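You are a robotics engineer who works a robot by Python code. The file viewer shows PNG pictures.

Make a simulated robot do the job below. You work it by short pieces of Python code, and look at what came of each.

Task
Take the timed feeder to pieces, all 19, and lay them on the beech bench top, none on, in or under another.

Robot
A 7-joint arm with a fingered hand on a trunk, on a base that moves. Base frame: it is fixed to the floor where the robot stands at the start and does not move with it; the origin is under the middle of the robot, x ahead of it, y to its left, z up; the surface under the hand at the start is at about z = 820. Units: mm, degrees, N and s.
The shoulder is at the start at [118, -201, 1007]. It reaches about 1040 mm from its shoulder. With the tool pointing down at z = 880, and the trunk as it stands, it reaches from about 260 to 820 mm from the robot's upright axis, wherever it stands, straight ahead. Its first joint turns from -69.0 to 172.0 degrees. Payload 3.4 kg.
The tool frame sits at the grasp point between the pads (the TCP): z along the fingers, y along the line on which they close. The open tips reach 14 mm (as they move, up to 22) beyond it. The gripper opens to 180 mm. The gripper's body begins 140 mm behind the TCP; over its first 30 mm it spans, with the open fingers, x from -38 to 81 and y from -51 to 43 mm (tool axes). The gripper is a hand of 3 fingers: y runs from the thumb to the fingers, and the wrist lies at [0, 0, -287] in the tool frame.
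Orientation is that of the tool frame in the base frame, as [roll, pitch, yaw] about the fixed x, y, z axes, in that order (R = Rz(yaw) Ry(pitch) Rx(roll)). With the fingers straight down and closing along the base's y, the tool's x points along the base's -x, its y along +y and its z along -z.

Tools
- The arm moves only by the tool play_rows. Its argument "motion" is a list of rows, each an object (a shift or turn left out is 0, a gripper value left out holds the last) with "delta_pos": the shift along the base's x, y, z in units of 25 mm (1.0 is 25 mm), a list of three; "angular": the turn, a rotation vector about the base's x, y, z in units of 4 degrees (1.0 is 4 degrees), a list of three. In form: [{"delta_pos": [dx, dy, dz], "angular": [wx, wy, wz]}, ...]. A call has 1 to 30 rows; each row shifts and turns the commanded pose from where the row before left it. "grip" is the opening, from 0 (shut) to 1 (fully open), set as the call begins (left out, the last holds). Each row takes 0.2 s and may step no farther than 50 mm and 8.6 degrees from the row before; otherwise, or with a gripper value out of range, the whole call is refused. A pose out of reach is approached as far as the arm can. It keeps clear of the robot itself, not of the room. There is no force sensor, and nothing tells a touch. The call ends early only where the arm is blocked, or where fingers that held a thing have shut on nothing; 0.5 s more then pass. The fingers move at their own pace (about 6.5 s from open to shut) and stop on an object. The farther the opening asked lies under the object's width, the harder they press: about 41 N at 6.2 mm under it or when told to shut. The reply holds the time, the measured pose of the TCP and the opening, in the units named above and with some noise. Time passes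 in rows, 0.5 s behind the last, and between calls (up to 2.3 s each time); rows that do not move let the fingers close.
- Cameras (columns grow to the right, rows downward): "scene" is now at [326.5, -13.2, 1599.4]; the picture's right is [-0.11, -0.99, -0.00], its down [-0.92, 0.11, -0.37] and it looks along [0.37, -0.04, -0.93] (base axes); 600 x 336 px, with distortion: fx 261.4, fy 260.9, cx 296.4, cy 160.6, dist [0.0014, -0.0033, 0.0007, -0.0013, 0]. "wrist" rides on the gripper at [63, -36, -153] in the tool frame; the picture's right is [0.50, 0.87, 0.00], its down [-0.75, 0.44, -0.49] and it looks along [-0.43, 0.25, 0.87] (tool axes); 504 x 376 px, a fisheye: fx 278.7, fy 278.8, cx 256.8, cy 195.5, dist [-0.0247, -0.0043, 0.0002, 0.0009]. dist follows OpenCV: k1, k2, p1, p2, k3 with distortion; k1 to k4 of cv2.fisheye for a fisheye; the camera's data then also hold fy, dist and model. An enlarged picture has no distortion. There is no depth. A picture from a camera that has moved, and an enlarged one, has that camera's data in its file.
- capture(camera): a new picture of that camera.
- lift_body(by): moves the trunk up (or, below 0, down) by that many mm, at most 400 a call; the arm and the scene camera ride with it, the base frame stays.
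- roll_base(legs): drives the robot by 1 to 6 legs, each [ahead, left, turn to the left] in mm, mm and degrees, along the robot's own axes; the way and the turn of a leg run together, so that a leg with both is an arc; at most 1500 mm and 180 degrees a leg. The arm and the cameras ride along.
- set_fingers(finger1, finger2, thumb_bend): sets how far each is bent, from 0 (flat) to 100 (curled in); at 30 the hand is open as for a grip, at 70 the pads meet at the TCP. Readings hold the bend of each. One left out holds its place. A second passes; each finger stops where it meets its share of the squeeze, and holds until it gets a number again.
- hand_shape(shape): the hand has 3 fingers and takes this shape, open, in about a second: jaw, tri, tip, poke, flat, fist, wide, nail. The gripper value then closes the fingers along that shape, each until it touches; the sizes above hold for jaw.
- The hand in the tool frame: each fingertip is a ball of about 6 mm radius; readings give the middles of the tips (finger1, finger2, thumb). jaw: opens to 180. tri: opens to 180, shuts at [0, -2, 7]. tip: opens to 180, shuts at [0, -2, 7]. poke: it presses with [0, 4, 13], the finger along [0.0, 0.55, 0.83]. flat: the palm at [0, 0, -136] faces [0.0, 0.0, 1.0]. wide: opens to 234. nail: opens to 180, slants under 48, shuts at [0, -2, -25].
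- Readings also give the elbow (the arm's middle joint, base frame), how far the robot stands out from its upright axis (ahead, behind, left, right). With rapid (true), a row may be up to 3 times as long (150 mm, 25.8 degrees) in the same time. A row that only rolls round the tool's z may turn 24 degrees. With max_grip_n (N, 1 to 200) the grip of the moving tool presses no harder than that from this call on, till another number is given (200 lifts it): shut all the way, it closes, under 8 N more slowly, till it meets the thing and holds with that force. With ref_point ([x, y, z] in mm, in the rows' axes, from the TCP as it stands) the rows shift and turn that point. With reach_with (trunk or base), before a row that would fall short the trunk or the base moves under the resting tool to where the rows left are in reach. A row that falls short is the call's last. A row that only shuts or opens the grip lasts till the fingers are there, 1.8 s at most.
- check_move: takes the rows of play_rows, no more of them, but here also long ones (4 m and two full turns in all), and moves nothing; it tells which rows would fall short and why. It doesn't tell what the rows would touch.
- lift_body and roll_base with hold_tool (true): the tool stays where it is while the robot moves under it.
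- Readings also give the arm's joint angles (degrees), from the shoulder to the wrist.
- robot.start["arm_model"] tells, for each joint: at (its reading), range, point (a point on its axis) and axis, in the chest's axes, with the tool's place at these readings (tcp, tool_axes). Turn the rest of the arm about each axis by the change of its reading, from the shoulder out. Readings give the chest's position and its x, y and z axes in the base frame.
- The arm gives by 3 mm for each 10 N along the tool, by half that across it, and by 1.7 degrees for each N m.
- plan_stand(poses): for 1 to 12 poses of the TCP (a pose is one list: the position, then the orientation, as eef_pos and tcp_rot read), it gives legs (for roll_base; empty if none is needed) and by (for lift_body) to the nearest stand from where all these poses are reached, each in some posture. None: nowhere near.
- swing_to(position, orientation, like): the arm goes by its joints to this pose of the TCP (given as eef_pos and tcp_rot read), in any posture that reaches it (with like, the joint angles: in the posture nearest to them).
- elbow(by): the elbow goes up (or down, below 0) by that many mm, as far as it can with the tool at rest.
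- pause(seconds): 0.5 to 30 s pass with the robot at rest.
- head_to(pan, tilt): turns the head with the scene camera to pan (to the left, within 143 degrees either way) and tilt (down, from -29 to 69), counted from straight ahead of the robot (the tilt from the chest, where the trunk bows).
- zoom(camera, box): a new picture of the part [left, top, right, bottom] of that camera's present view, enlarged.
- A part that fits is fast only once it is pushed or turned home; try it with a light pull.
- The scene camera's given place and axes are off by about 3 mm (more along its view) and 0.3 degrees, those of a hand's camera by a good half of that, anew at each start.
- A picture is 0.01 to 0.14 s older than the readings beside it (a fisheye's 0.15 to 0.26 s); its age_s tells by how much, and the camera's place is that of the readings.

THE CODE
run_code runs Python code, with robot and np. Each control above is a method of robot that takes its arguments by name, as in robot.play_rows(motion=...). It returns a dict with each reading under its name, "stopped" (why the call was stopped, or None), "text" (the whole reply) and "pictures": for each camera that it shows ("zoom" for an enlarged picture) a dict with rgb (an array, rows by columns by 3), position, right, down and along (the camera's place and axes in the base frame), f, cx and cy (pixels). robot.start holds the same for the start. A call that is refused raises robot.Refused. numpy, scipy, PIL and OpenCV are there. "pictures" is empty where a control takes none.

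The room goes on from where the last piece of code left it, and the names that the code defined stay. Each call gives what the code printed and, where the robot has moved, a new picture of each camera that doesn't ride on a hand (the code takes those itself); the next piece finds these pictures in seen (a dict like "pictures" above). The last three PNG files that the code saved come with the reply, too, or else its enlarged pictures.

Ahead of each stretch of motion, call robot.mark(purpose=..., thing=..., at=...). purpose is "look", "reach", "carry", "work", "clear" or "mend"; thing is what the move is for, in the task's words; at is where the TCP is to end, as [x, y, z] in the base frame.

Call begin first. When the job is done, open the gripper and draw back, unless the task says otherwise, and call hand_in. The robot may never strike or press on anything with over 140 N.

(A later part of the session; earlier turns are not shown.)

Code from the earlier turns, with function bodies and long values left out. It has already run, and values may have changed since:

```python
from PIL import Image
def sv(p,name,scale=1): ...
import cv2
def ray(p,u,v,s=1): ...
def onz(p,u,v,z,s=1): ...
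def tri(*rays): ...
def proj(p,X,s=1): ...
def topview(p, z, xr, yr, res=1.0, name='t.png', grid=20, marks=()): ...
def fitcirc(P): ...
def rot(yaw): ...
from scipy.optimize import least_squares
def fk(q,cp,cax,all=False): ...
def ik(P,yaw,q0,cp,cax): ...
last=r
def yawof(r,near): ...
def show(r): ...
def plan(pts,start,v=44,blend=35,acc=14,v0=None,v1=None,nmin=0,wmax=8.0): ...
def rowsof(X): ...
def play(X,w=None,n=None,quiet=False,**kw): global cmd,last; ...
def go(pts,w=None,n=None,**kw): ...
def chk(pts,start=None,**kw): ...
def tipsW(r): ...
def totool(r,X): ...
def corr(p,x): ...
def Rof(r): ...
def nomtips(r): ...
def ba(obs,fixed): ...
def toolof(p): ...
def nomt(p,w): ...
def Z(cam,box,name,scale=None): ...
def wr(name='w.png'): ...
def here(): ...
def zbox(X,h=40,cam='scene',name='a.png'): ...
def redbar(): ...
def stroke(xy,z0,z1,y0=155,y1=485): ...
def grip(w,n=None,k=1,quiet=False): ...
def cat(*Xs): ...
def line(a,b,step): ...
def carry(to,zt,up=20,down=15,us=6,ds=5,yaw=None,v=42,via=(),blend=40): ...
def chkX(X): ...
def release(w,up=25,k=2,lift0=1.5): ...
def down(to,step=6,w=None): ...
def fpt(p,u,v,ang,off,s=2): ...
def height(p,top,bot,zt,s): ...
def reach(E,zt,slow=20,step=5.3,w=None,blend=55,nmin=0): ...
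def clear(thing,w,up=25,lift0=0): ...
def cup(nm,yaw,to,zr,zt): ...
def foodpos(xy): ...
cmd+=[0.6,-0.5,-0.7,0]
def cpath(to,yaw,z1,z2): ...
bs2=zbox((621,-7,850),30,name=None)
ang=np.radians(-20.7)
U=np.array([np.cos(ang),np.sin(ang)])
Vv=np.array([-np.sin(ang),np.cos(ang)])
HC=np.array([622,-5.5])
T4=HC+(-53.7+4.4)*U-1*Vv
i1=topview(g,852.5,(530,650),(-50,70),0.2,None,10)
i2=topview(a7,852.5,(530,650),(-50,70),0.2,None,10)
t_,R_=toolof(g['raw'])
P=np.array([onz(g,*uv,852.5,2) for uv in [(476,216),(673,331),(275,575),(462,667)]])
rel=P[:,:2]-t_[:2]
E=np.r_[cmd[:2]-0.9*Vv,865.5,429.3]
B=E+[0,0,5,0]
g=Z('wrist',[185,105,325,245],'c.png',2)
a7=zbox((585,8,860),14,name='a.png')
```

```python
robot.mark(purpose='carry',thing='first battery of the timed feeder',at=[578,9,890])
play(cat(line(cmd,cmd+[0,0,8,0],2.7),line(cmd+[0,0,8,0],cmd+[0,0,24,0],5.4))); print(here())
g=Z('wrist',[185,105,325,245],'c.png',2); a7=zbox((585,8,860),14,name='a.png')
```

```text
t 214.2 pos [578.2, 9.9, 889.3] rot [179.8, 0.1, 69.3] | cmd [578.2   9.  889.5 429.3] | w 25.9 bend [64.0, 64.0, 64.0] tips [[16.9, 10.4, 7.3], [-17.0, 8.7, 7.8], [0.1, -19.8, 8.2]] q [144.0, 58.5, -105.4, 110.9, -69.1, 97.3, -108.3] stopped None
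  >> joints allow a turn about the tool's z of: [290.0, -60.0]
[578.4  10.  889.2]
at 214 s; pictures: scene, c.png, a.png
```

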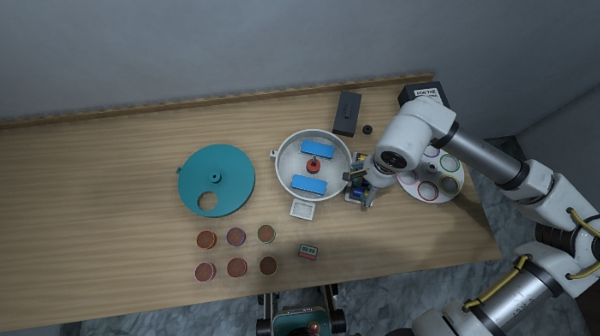

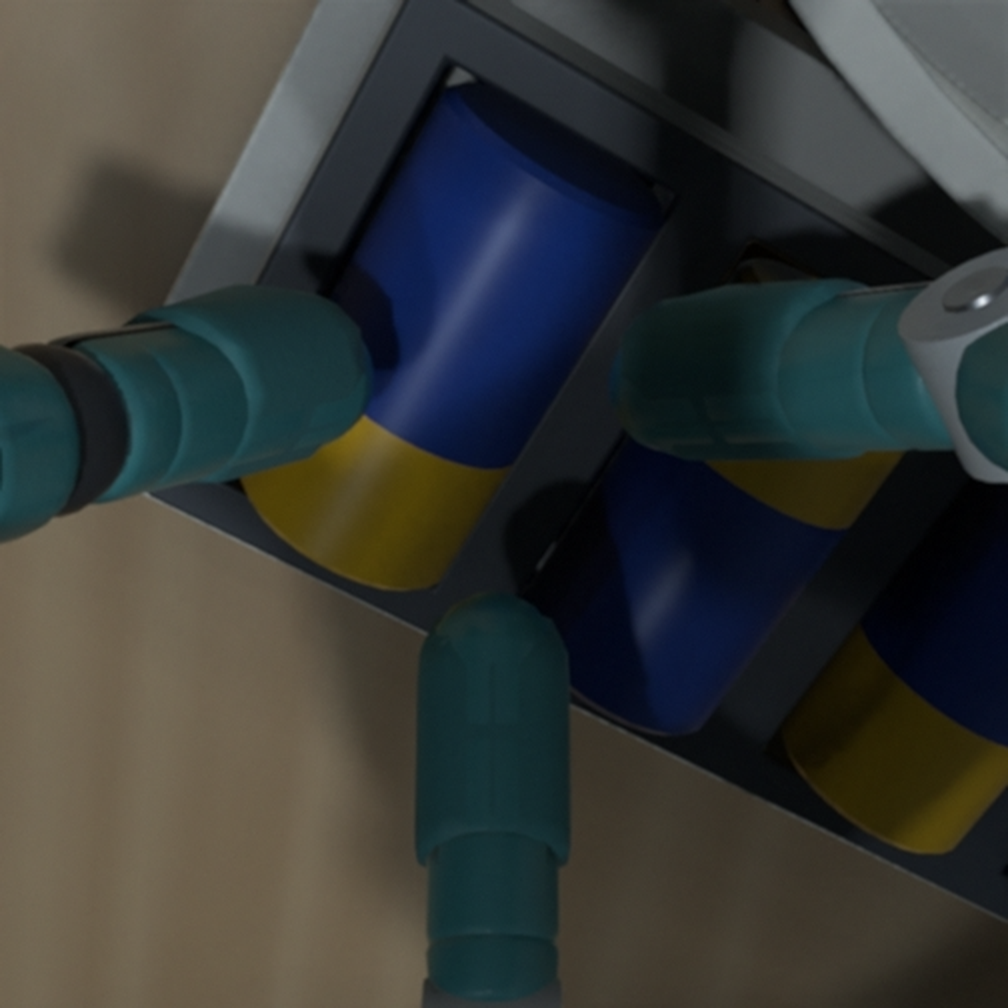

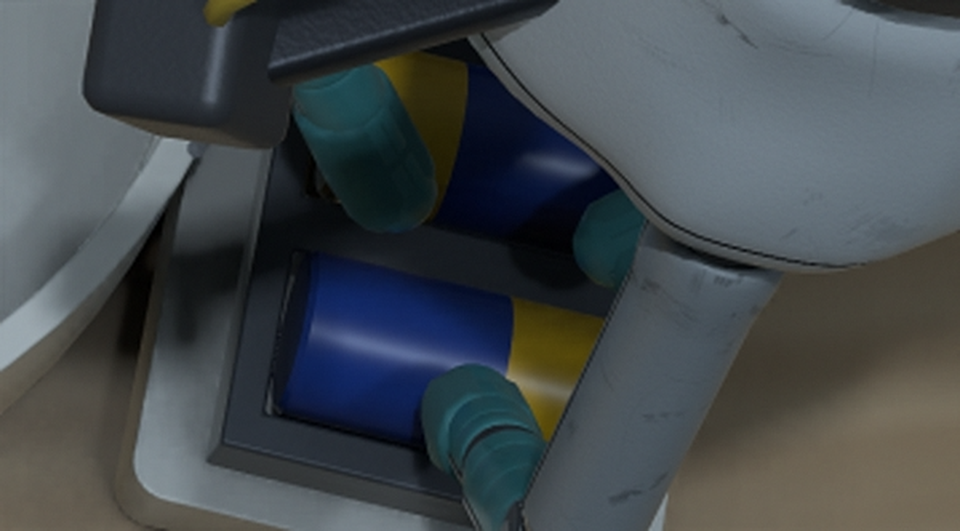

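```python
gw=Z('wrist',[190,30,430,270],'c.png',2)
t_,R_=toolof(gw['raw']); print(t_,gw['position'])
wf=wr(None)
i1=topview(gw,869,(540,720),(-60,110),0.25,None,10,marks=[(677,140.5,116),(677,140.5,110)]); i2=topview(gw,852.5,(540,720),(-60,110),0.25,None,10,marks=[(677,140.5,116)])
Image.fromarray(np.hstack([i1,i2])).save('t.png')
topview(bs2,869,(540,720),(-60,110),0.25,'b.png',10,marks=[(677,140.5,116),(677,140.5,110)]);
```

```text
[578.6  10.2 889.1] [ 568.3   82.7 1042.6]
at 214 s; pictures: c.png, t.png, b.png
```

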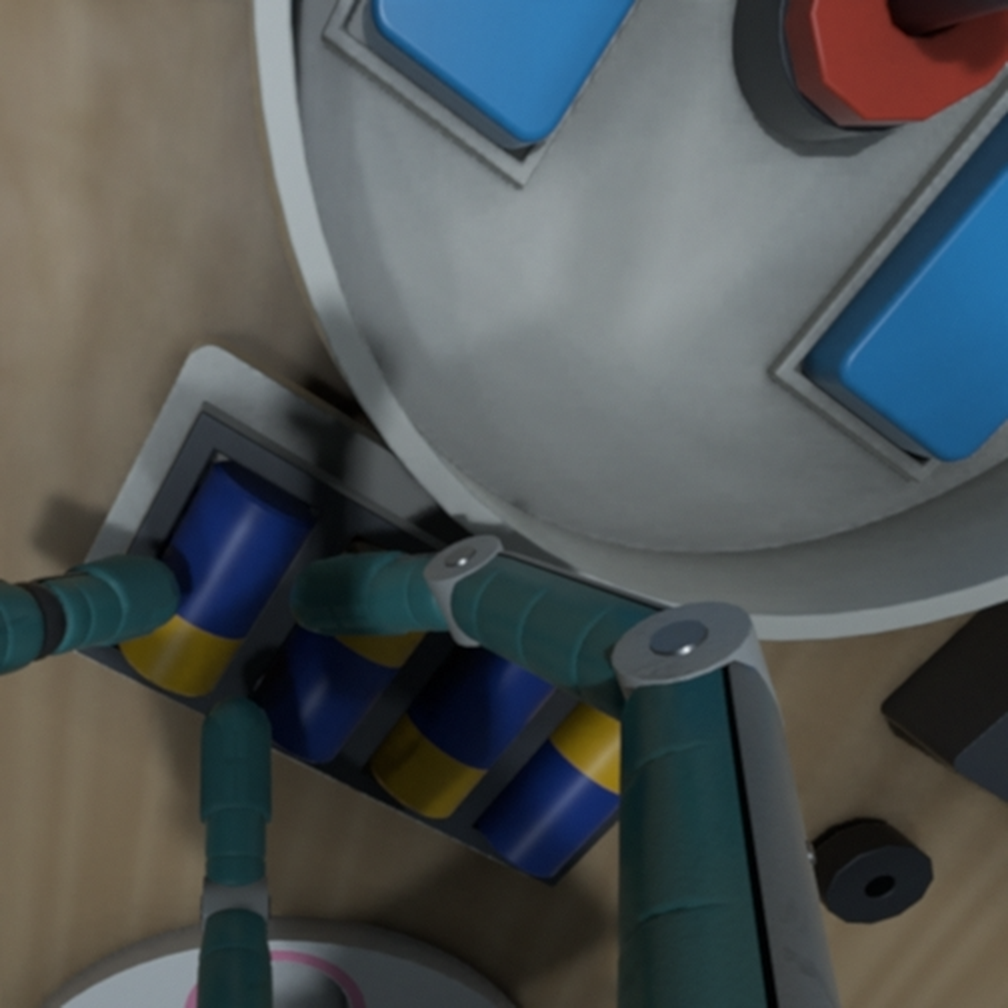

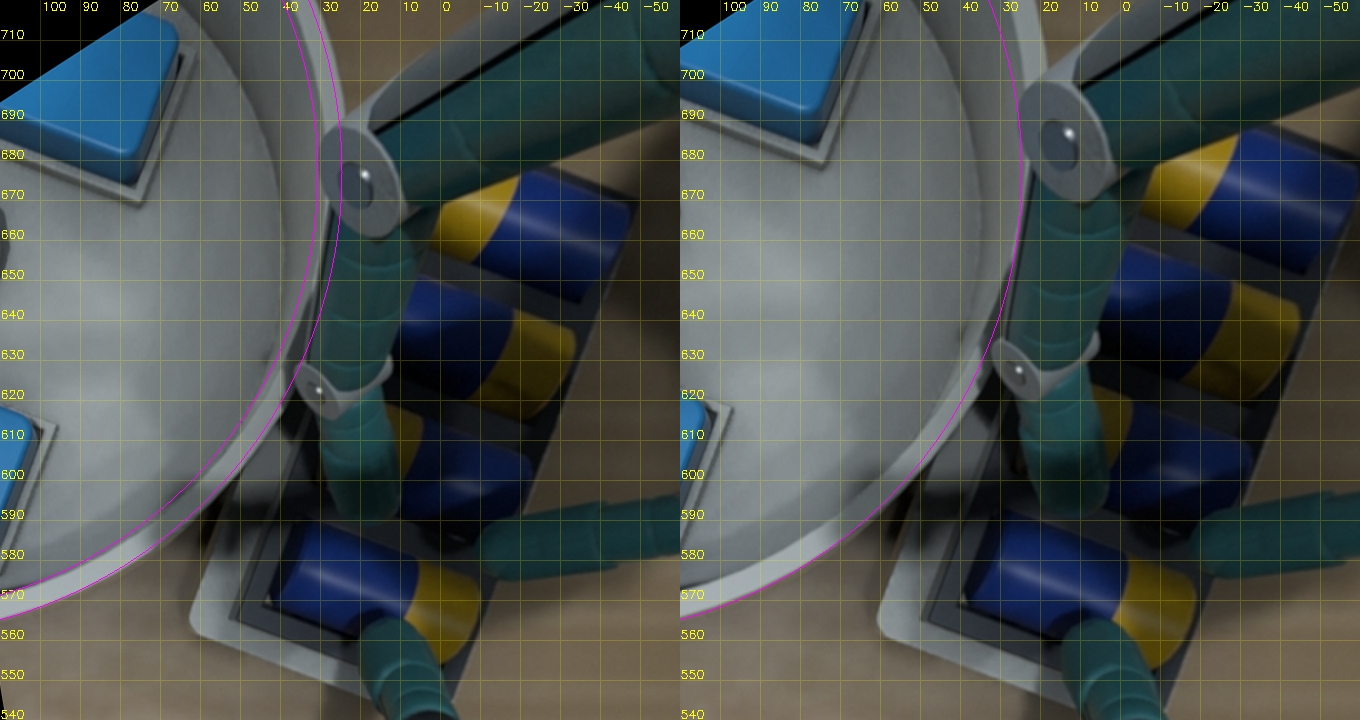

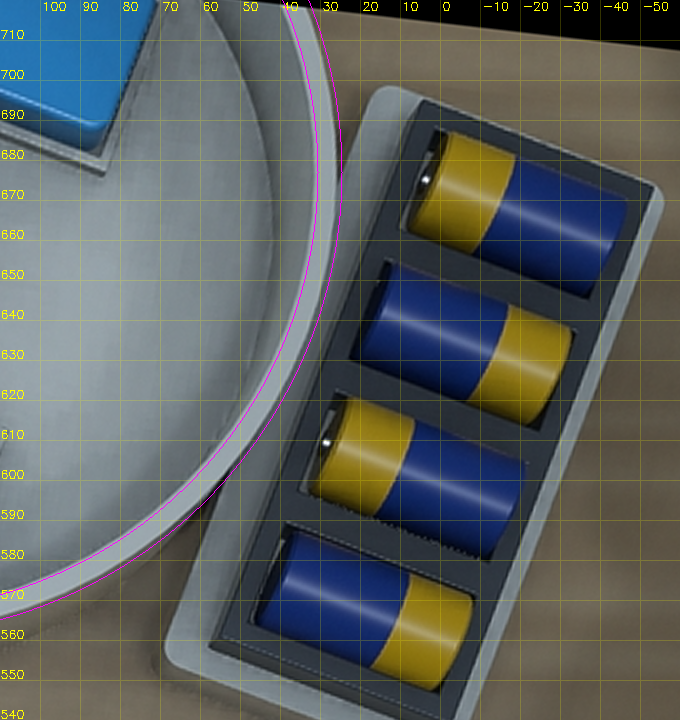

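```python
robot.mark(purpose='mend',thing='first battery of the timed feeder',at=[556.8,18.6,867])
A=np.array([557,18.2,882,429.3]); E=np.array([557,18.2,866.5,429.3])
X=cat(plan([A],cmd,nmin=8,acc=2,v=5),line(A,E,3.2))
play(X,w=66,n=25); print(here())
g=Z('wrist',[185,105,345,265],'c.png',2); a7=zbox((575,12,860),14,name='a.png')
```

```text
t 217.0 pos [556.8, 19.6, 867.8] rot [179.8, 0.1, 69.3] | cmd [557.   18.2 866.5 429.3] | w 64.4 bend [55.0, 56.0, 56.0] tips [[34.5, 19.9, 6.9], [-32.8, 18.5, 7.1], [-0.2, -38.7, 8.7]] q [142.4, 59.7, -105.0, 116.1, -70.1, 95.3, -104.3] stopped None
  >> joints allow a turn about the tool's z of: [280.0, -70.0]
[556.4  19.1 867.5]
at 217 s; pictures: scene, c.png, a.png
```

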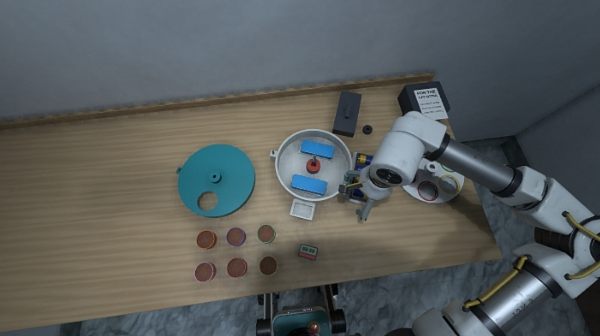

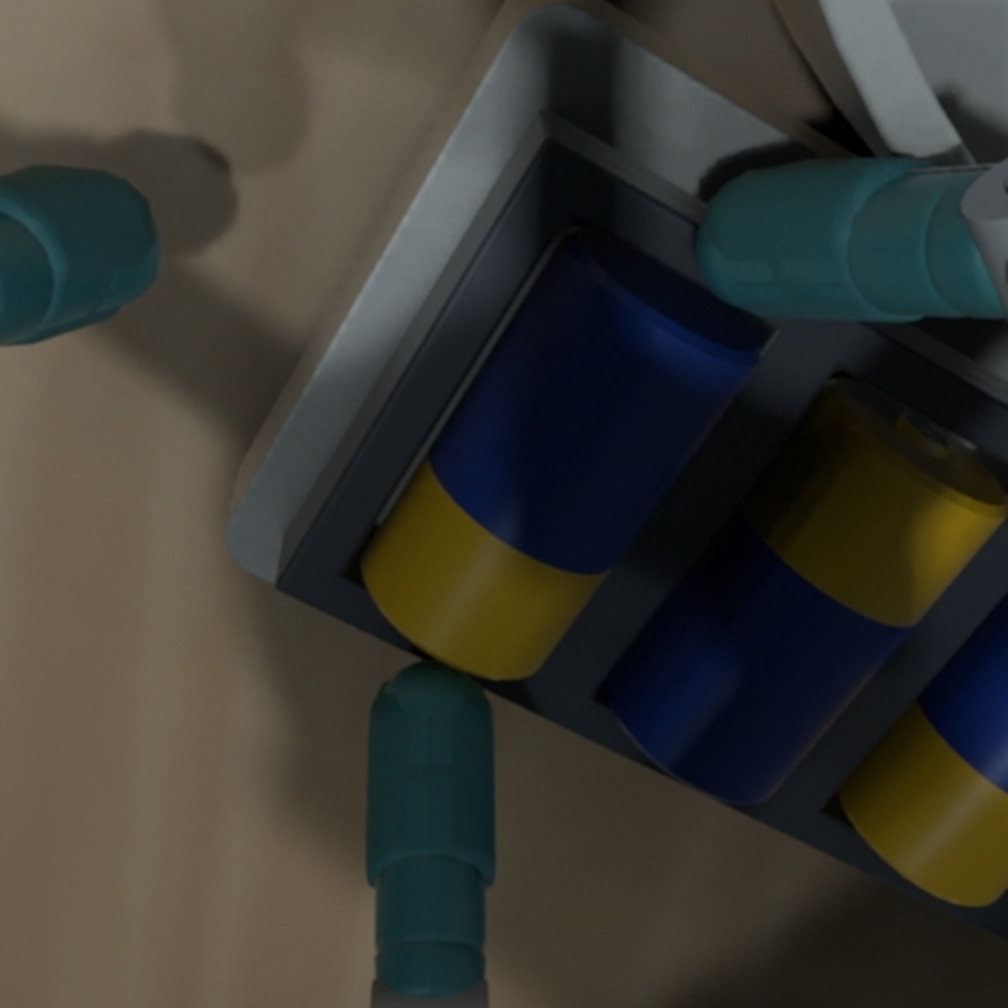

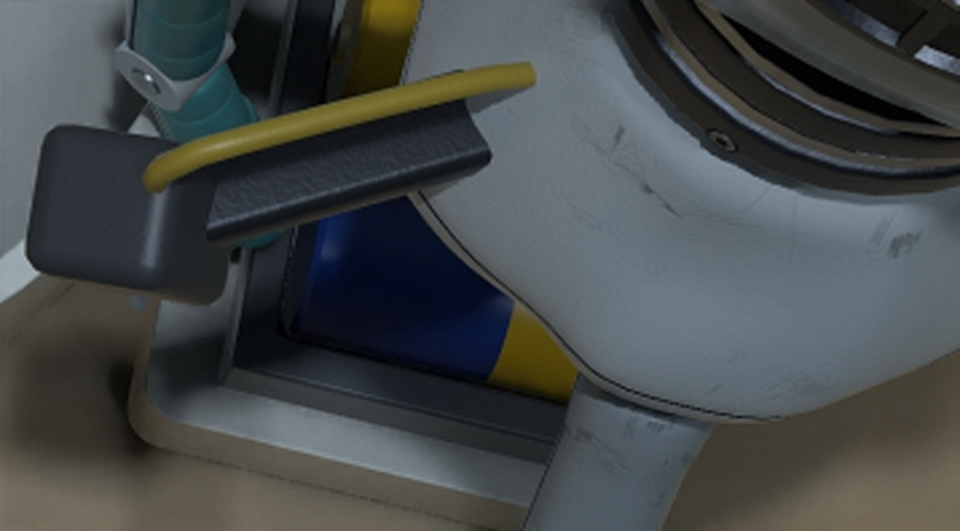

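```python
def fingers(**k):
    global last
    last=robot.set_fingers(**k); show(last); return last
fingers(finger1=61,finger2=61)
g=Z('wrist',[185,105,345,265],'b.png',1.5)
robot.mark(purpose='carry',thing='first battery of the timed feeder',at=[557,18,890])
play(cat(line(cmd,cmd+[0,0,8,0],2.7),line(cmd+[0,0,8,0],cmd+[0,0,24,0],5.4))); print(here())
g=Z('wrist',[185,105,345,265],'c.png',2)
```

```text
t 218.3 pos [558.5, 19.6, 868.6] rot [179.4, 0.1, 69.3] | cmd [557.   18.2 866.5 429.3] | w 48.2 bend [57.0, 57.0, 56.0] tips [[31.3, 15.3, 8.7], [-30.7, 15.7, 7.9], [-0.2, -38.7, 8.7]] q [142.4, 59.5, -104.9, 116.0, -70.3, 95.2, -104.3] stopped None
t 220.3 pos [555.6, 18.1, 889.6] rot [179.7, 0.1, 69.3] | cmd [557.   18.2 890.5 429.3] | w 41.8 bend [61.0, 57.0, 56.0] tips [[23.1, 13.4, 7.7], [-31.1, 15.0, 9.8], [-0.2, -38.7, 8.7]] q [142.5, 59.1, -103.7, 114.5, -68.8, 97.2, -104.9] stopped None
  >> joints allow a turn about the tool's z of: [280.0, -70.0]
[555.6  18.7 889.5]
at 220 s; pictures: scene, b.png, c.png
```

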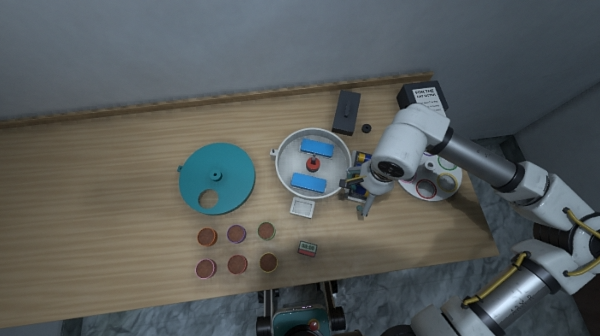

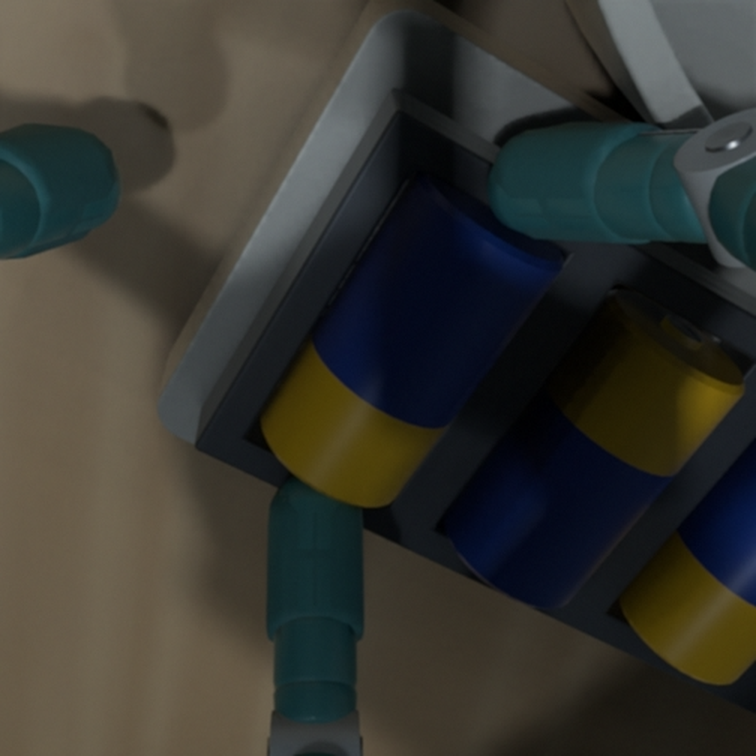

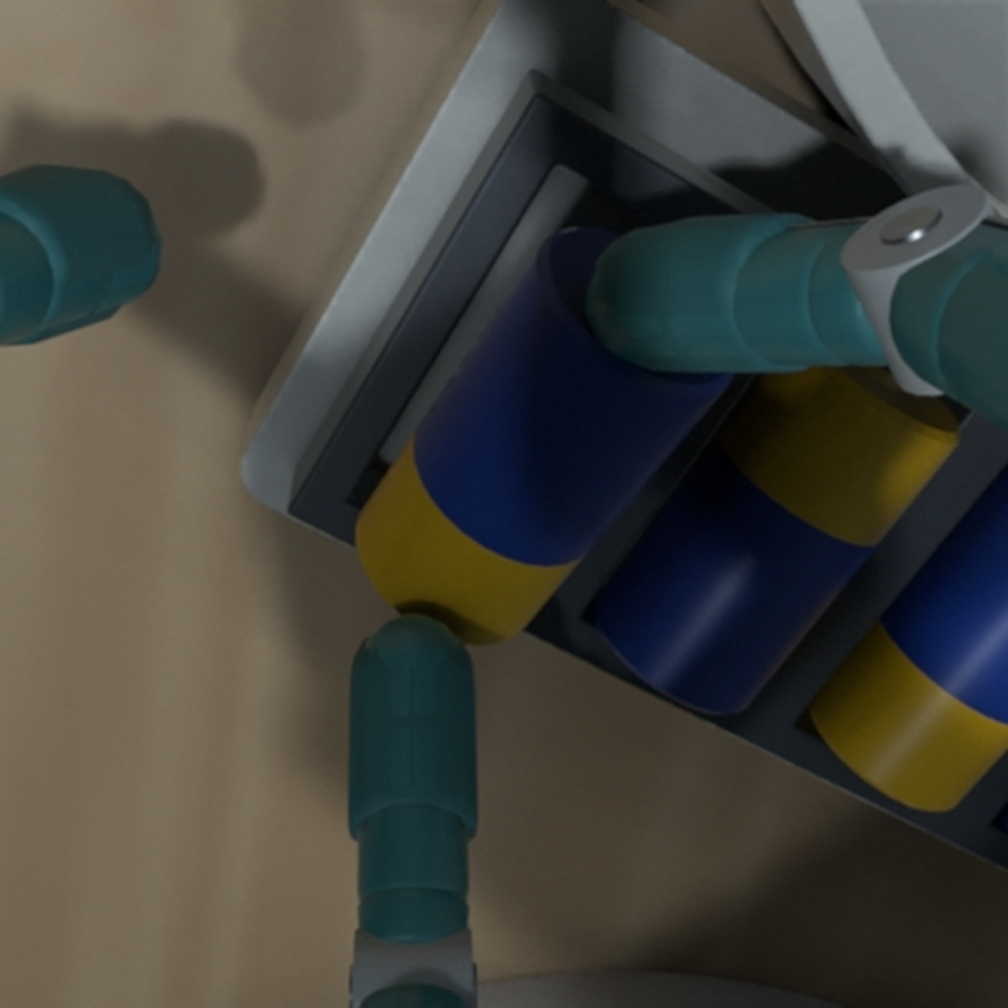

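```python
a7=zbox((570,10,865),12,name='a.png')
g=Z('wrist',[215,115,325,225],None,2)
def bright(p,name,gam=0.6,s=2,pts=()):
    im=(255*(p['rgb']/255.)**gam).astype(np.uint8); im=cv2.resize(im,None,fx=s,fy=s,interpolation=cv2.INTER_CUBIC)
    for X in pts:
        for u,v in proj(p,X,s): cv2.circle(im,(int(u),int(v)),1,(255,0,255),-1)
    Image.fromarray(im).save(name)
bright(g,'c.png'); bright(a7,'a.png',s=1.6)
print(tipsW(last),proj(g,tipsW(last),2))
```

```text
[[576.3  34.9 881.9]
 [558.7 -16.3 879.9]
 [519.4  31.6 880.7]] [[ 677.9  352.6]
 [ 318.1  906.7]
 [-140.7  265.3]]
at 220 s; pictures: c.png, a.png
```

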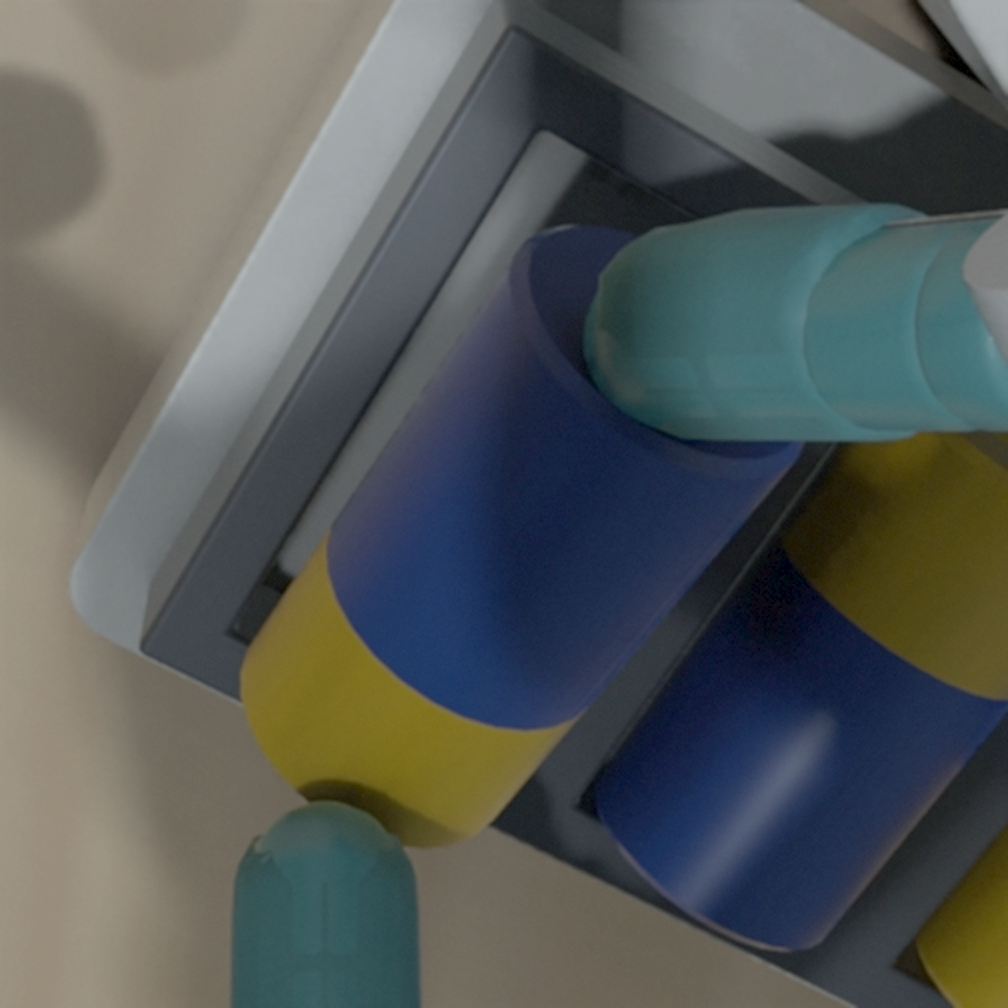

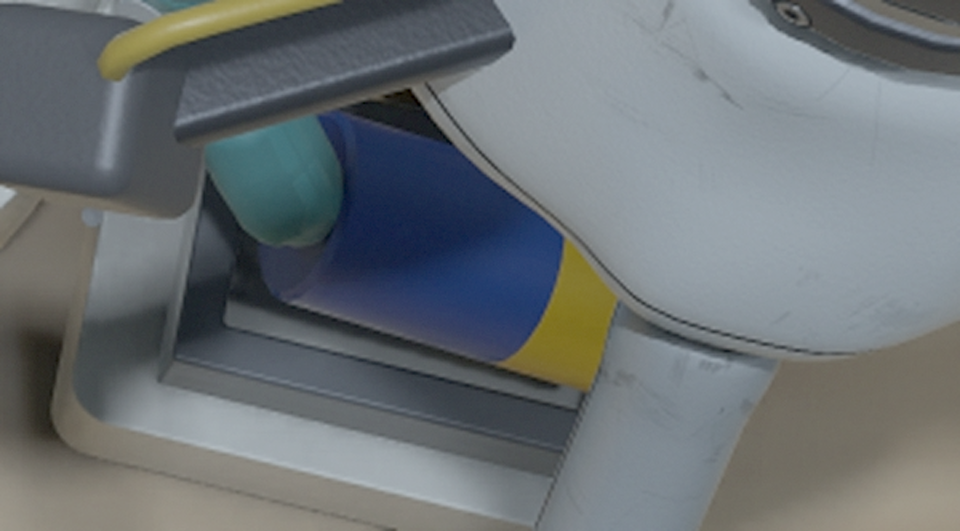

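```python
def circ(c_,ax,r_,n=240):
    e1=np.cross(ax,[0,0,1.]);e1/=np.linalg.norm(e1);e2=np.cross(ax,e1);t=np.linspace(0,2*np.pi,n); return c_+r_*(np.outer(np.cos(t),e1)+np.outer(np.sin(t),e2))
def pdist(uv,pt):
    a_=uv[:-1];b_=uv[1:];d=b_-a_;t=np.clip(((pt-a_)*d).sum(1)/(d*d).sum(1),0,1); return np.linalg.norm(a_+d*t[:,None]-pt,axis=1).min()
def axis(x): az,el=np.radians(x[3:5]); return np.array([np.cos(az)*np.cos(el),np.sin(az)*np.cos(el),np.sin(el)])
def fitcell(data,x0):
    def res(x):
        ax=axis(x); out=[]
        for p,s,off,r_,pts,wt in data:
            uv=proj(p,circ(x[:3]+ax*off,ax,r_),s); out+=[wt*pdist(uv,np.array(q)) for q in pts]
        return np.array(out)
    s=least_squares(res,x0); print(s.x,s.fun); return s.x
data=[(g,2,-6.5,13,[(328,545),(345,615),(400,680),(470,718),(530,729),(575,719)],1),(g,2,-23.3,12.8,[(241,685),(262,755),(305,800),(420,846),(470,838)],1),(g,2,23,13,[(511,275),(530,340),(580,400),(660,455),(740,478),(790,465)],1),(g,2,24,12,[(527,270),(545,335),(560,228),(720,456)],1),(a7,1.6,-6.5,13,[(564,238),(558,285),(535,335),(503,361)],1.5)]
x=fitcell(data,[567,11,870,70,12]); ax=axis(x)
print('blue end',x[:3]+24*ax,'yellow end',x[:3]-24*ax,'lowest',min(circ(x[:3]-24*ax,ax,13),key=lambda q:q[2]))
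lo=min(circ(x[:3]-24*ax,ax,13),key=lambda q:q[2]); print('uv of lowest',(lo[:2]-[572.2,12.6])@U,(lo[:2]-[572.2,12.6])@Vv)
for T in tipsW(last)[:2]:
    d=T-x[:3]; print('axial',d@ax,'radial',d-ax*(d@ax),np.linalg.norm(d-ax*(d@ax)))
bright(g,'c.png',pts=[circ(x[:3]+ax*o,ax,13) for o in(-24,-6.5,24)])
```

```text
[569.3  13.9 871.7  71.7  18. ] [ 1.5  1.5  2.3  0.   1.   2.1  0.5  3.7  1.2  1.6  1.1  2.6  0.4  0.4
  0.9  1.6  6.5  1.1  5.9 12.2  0.6  5.7  2.1  0.9  3.5]
blue end [576.4  35.6 879.2] yellow end [562.1  -7.7 864.3] lowest [563.3  -3.9 851.9]
uv of lowest -2.5132965114581673 -18.57183226145949
axial 24.231978176915543 radial [-0.1 -0.9  2.7] 2.8435086771379763
axial -27.94783006717802 radial [-2.2 -5.  16.9] 17.728600641811123
at 220 s; pictures: c.png
```

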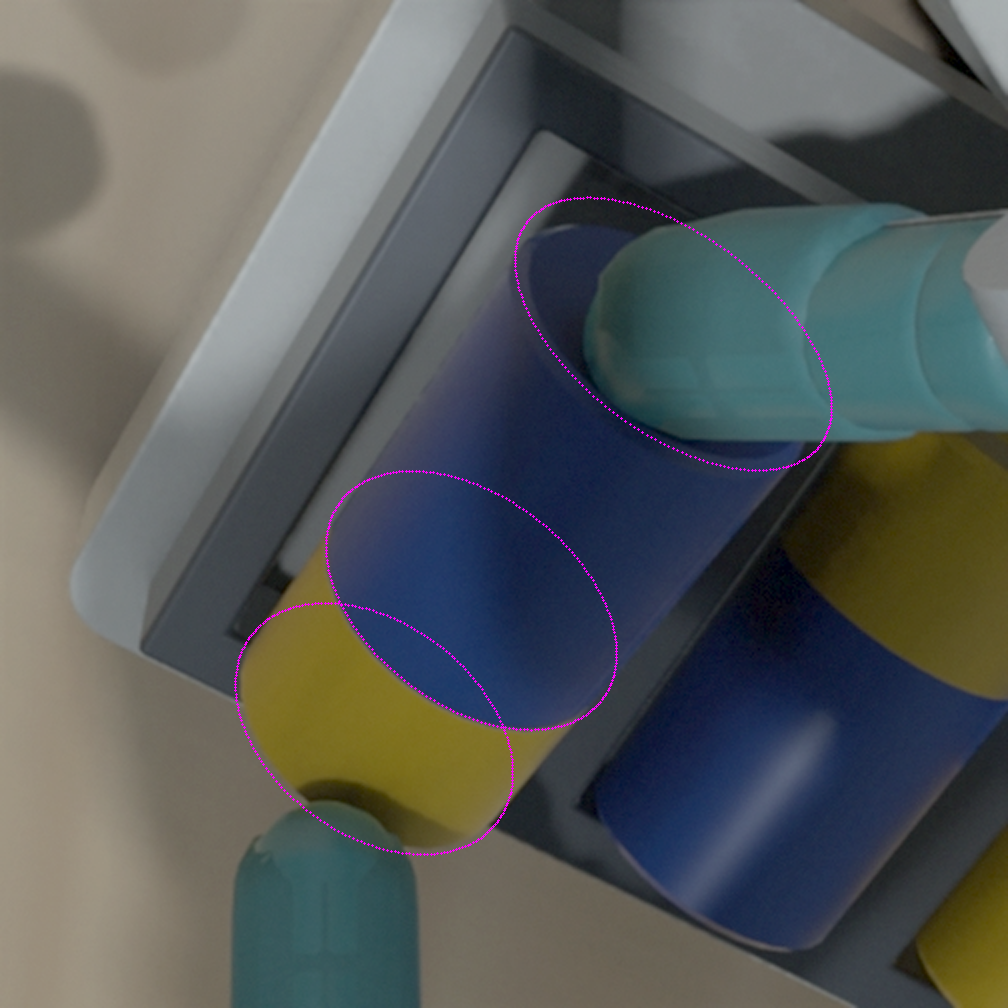

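```python
robot.mark(purpose='mend',thing='first battery of the timed feeder',at=[557.7,20,881])
play(line(cmd,cmd+np.r_[2*Vv,-9,0],3)); print(here())
g=Z('wrist',[185,105,345,265],None,2); bright(g,'b.png',0.7,1.5)
grip(68)
g=Z('wrist',[185,105,345,265],None,2); bright(g,'c.png',0.7)
```

```text
t 221.6 pos [557.9, 19.7, 881.3] rot [179.8, 0.2, 69.3] | cmd [557.7  20.1 881.5 429.3] | w 41.8 bend [61.0, 57.0, 56.0] tips [[23.1, 13.4, 7.7], [-31.1, 15.0, 9.8], [-0.2, -38.7, 8.7]] q [141.6, 59.0, -103.8, 114.8, -69.6, 96.4, -104.6] stopped None
  >> joints allow a turn about the tool's z of: [280.0, -70.0]
[557.5  19.9 881.6]
t 223.1 pos [558.0, 19.8, 881.7] rot [179.7, 0.1, 69.3] | cmd [557.7  20.1 881.5 429.3] | w 67.1 bend [55.0, 55.0, 55.0] tips [[35.2, 19.7, 7.7], [-34.9, 21.0, 7.4], [-0.1, -40.4, 8.4]] q [141.6, 59.0, -103.8, 114.8, -69.6, 96.4, -104.6] stopped None
  >> joints allow a turn about the tool's z of: [280.0, -70.0]
at 223 s; pictures: scene, b.png, c.png
```

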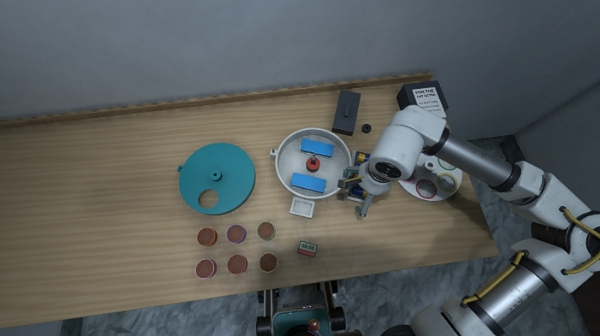

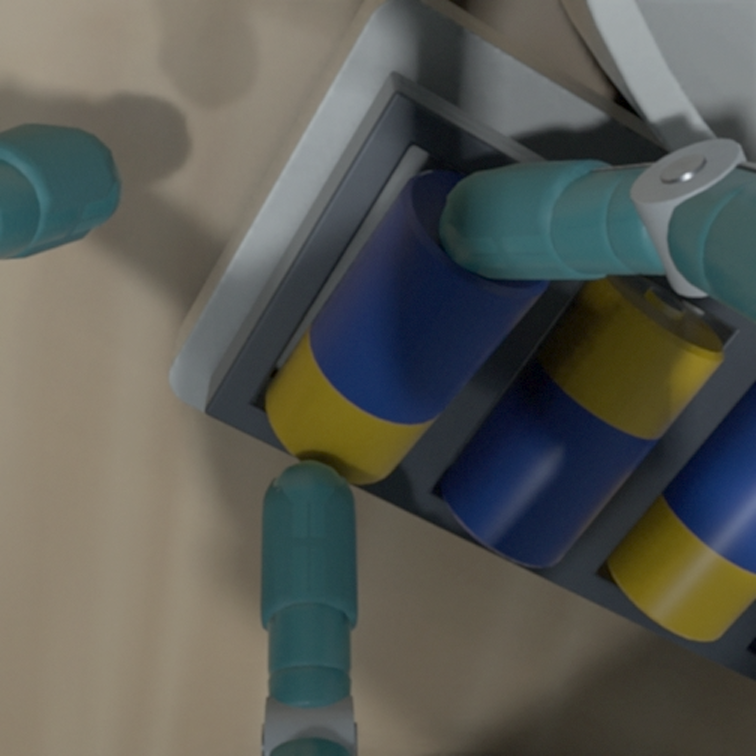

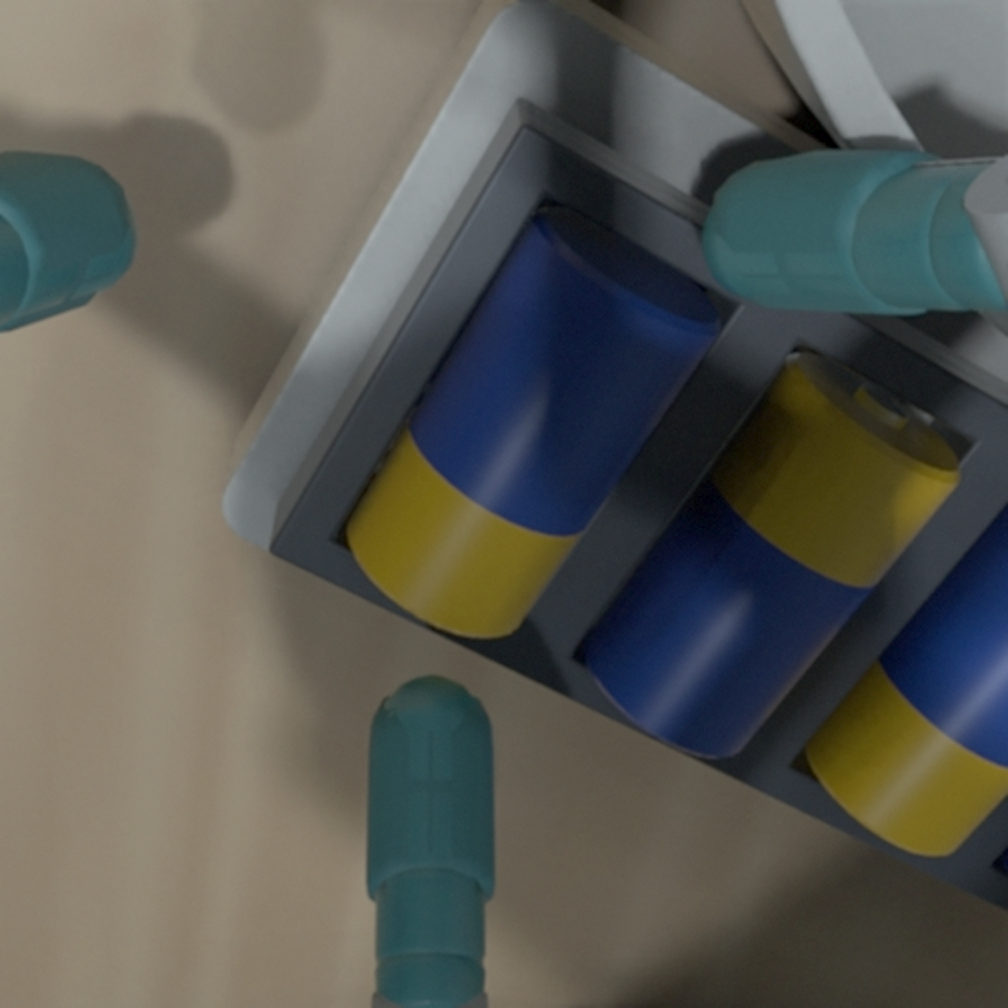

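```python
t_,R_=toolof(g['raw']); print(t_)
P=np.array([onz(g,*uv,852.5,2) for uv in [(547,194),(744,303),(330,539),(519,634)]]); print(P,P.mean(0))
P3=np.array([onz(g,*uv,852.5,2) for uv in [(799,336),(979,444),(572,656)]]); print(P3)
data=[(g,2,-6.5,13,[(411,433),(428,465),(470,501),(520,526),(560,535),(585,531)],1),(g,2,-23.3,12.8,[(348,533),(367,574),(412,615),(465,635),(505,633)],1),(g,2,23,13,[(531,218),(552,262),(600,305),(660,334),(700,338),(720,322)],1)]
x=fitcell(data,[572,12,853,70,0]); ax=axis(x)
data3=[(g,2,6.5,13,[(713,478),(731,510),(775,553),(830,581),(868,587)],1),(g,2,-23.3,12.8,[(586,662),(620,714),(680,751),(720,757)],1),(g,2,23,13,[(787,368),(810,408),(860,453),(920,481),(955,480)],1)]
x3=fitcell(data3,[605,0,853,70,0]); ax3=axis(x3)
bright(g,'c.png',0.7,pts=[circ(x[:3]+ax*o,ax,13) for o in(-24,-6.5,24)]+[circ(x3[:3]+ax3*o,ax3,13) for o in(-24,6.5,24)])
g2=Z('wrist',[295,145,350,200],None,2); bright(g2,'b.png',0.6)
```

```text
[557.2  20.2 882.2]
[[567.5  40.  852.5]
 [592.9  30.9 852.5]
 [548.7  -8.5 852.5]
 [575.1 -18.7 852.5]] [571.   10.9 852.5]
[[600.4  27.9 852.5]
 [626.2  17.7 852.5]
 [582.7 -21.  852.5]]
[570.6  10.9 852.6  71.    3.2] [1.4 0.9 2.2 3.3 2.6 1.  1.6 1.7 3.6 1.5 0.4 2.7 0.7 4.2 1.9 4.  0.9]
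[604.7  -4.4 849.7  68.3  -0. ] [4.3 1.6 0.9 3.4 3.4 1.  4.  2.  0.3 2.1 2.2 4.5 2.5 0.3]
at 223 s; pictures: c.png, b.png
```

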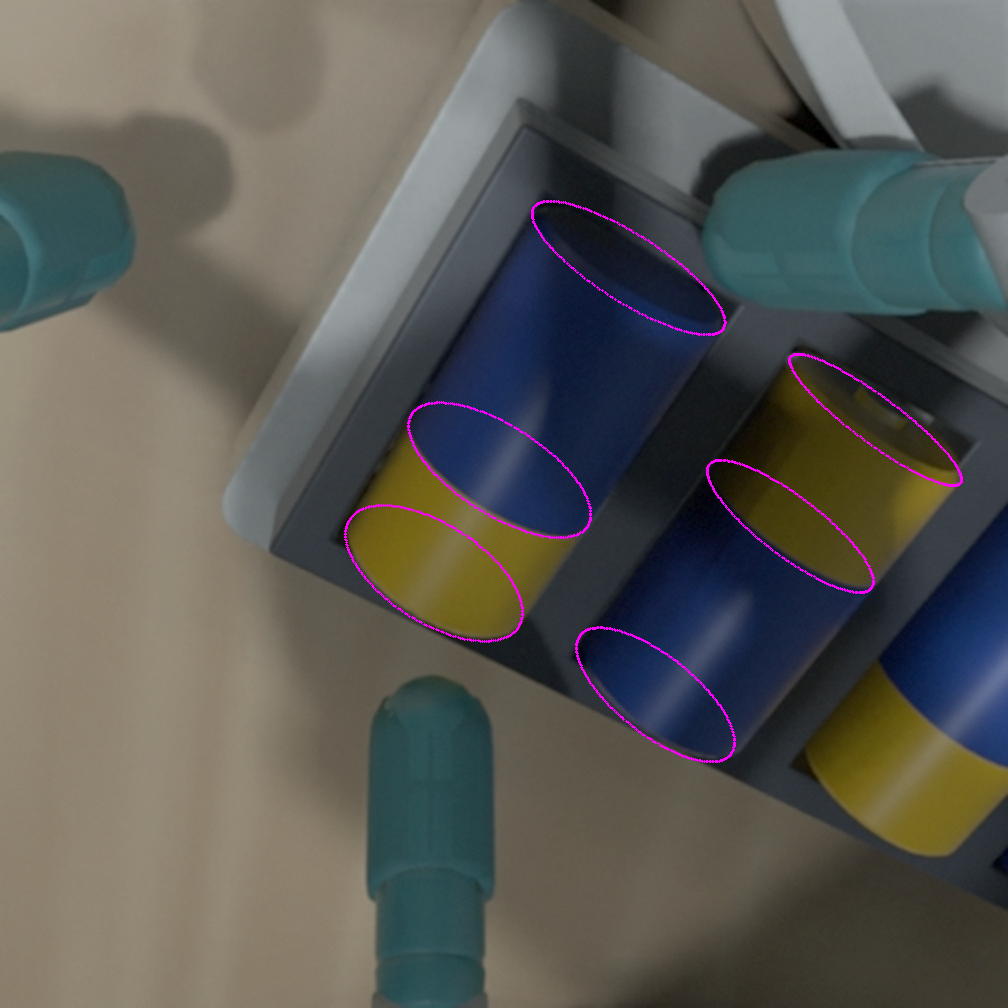

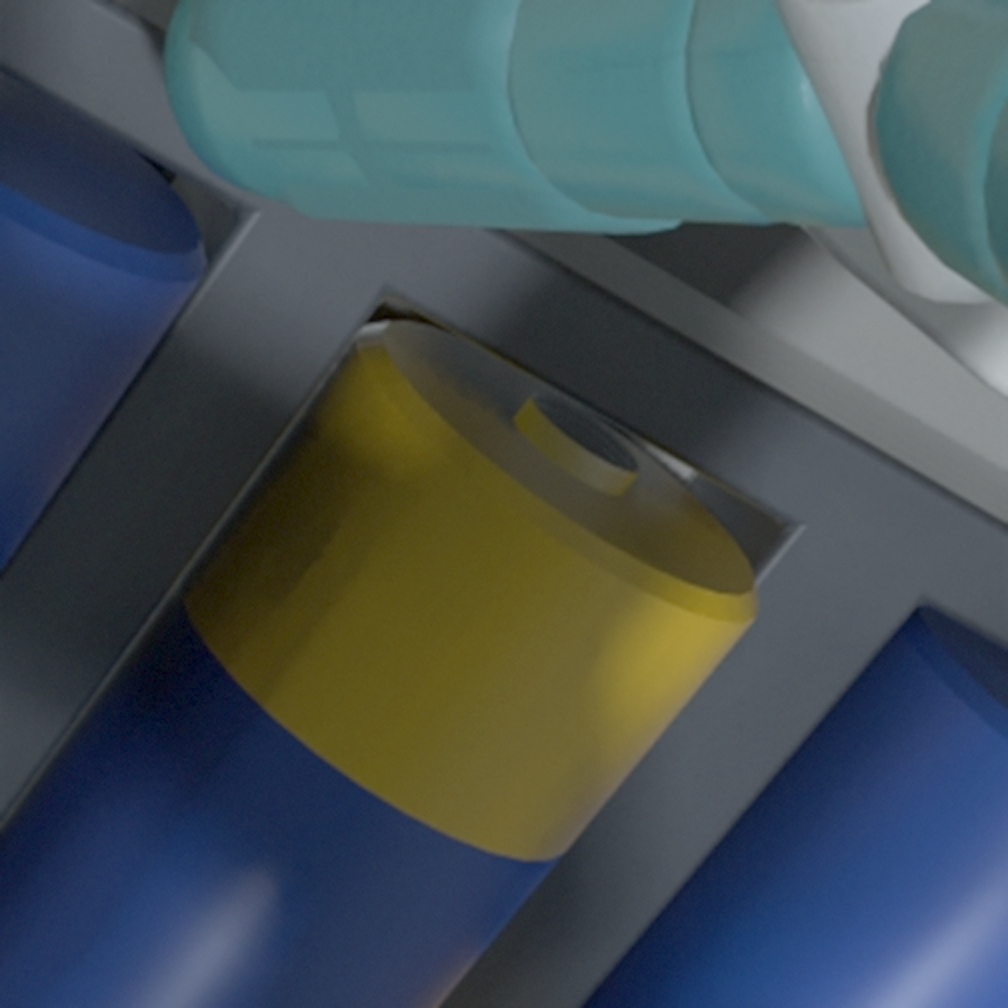

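```python
def pocket(g,uvs):
    t_,R_=toolof(g['raw']); P=np.array([onz(g,*uv,852.5,2) for uv in uvs]); rel=P[:,:2].mean(0)-t_[:2]; return rel@U,rel@Vv
T=np.array([571.3,11.5])-17*U; print(T)
play(line(cmd,np.r_[T+[0.2,-0.3],865.3,429.3],3.3)); print(here())
g=Z('wrist',[185,105,345,265],None,2); bright(g,'b.png',0.7,2)
grip(42,n=30); print(here())
g=Z('wrist',[185,105,345,265],None,2); bright(g,'c.png',0.7)
```

```text
[555.4  17.5]
t 224.6 pos [554.9, 18.1, 865.9] rot [179.7, 0.1, 69.3] | cmd [555.6  17.2 865.3 429.3] | w 67.4 bend [55.0, 55.0, 55.0] tips [[35.2, 19.7, 7.7], [-34.9, 21.0, 7.4], [-0.1, -40.4, 8.4]] q [140.1, 60.0, -104.2, 116.3, -71.1, 95.1, -104.3] stopped None
  >> joints allow a turn about the tool's z of: [280.0, -70.0]
[555.   18.4 866.1]
t 227.6 pos [554.7, 19.1, 867.0] rot [179.6, 0.0, 69.2] | cmd [555.6  17.2 865.3 429.3] | w 47.0 bend [57.0, 58.0, 61.0] tips [[34.3, 11.6, 7.3], [-33.7, 9.8, 8.0], [0.5, -28.4, 7.4]] q [140.2, 60.0, -104.1, 116.4, -71.1, 95.1, -104.1] stopped None
  >> joints allow a turn about the tool's z of: [280.0, -70.0]
[555.   19.5 866.9]
at 228 s; pictures: scene, b.png, c.png
```

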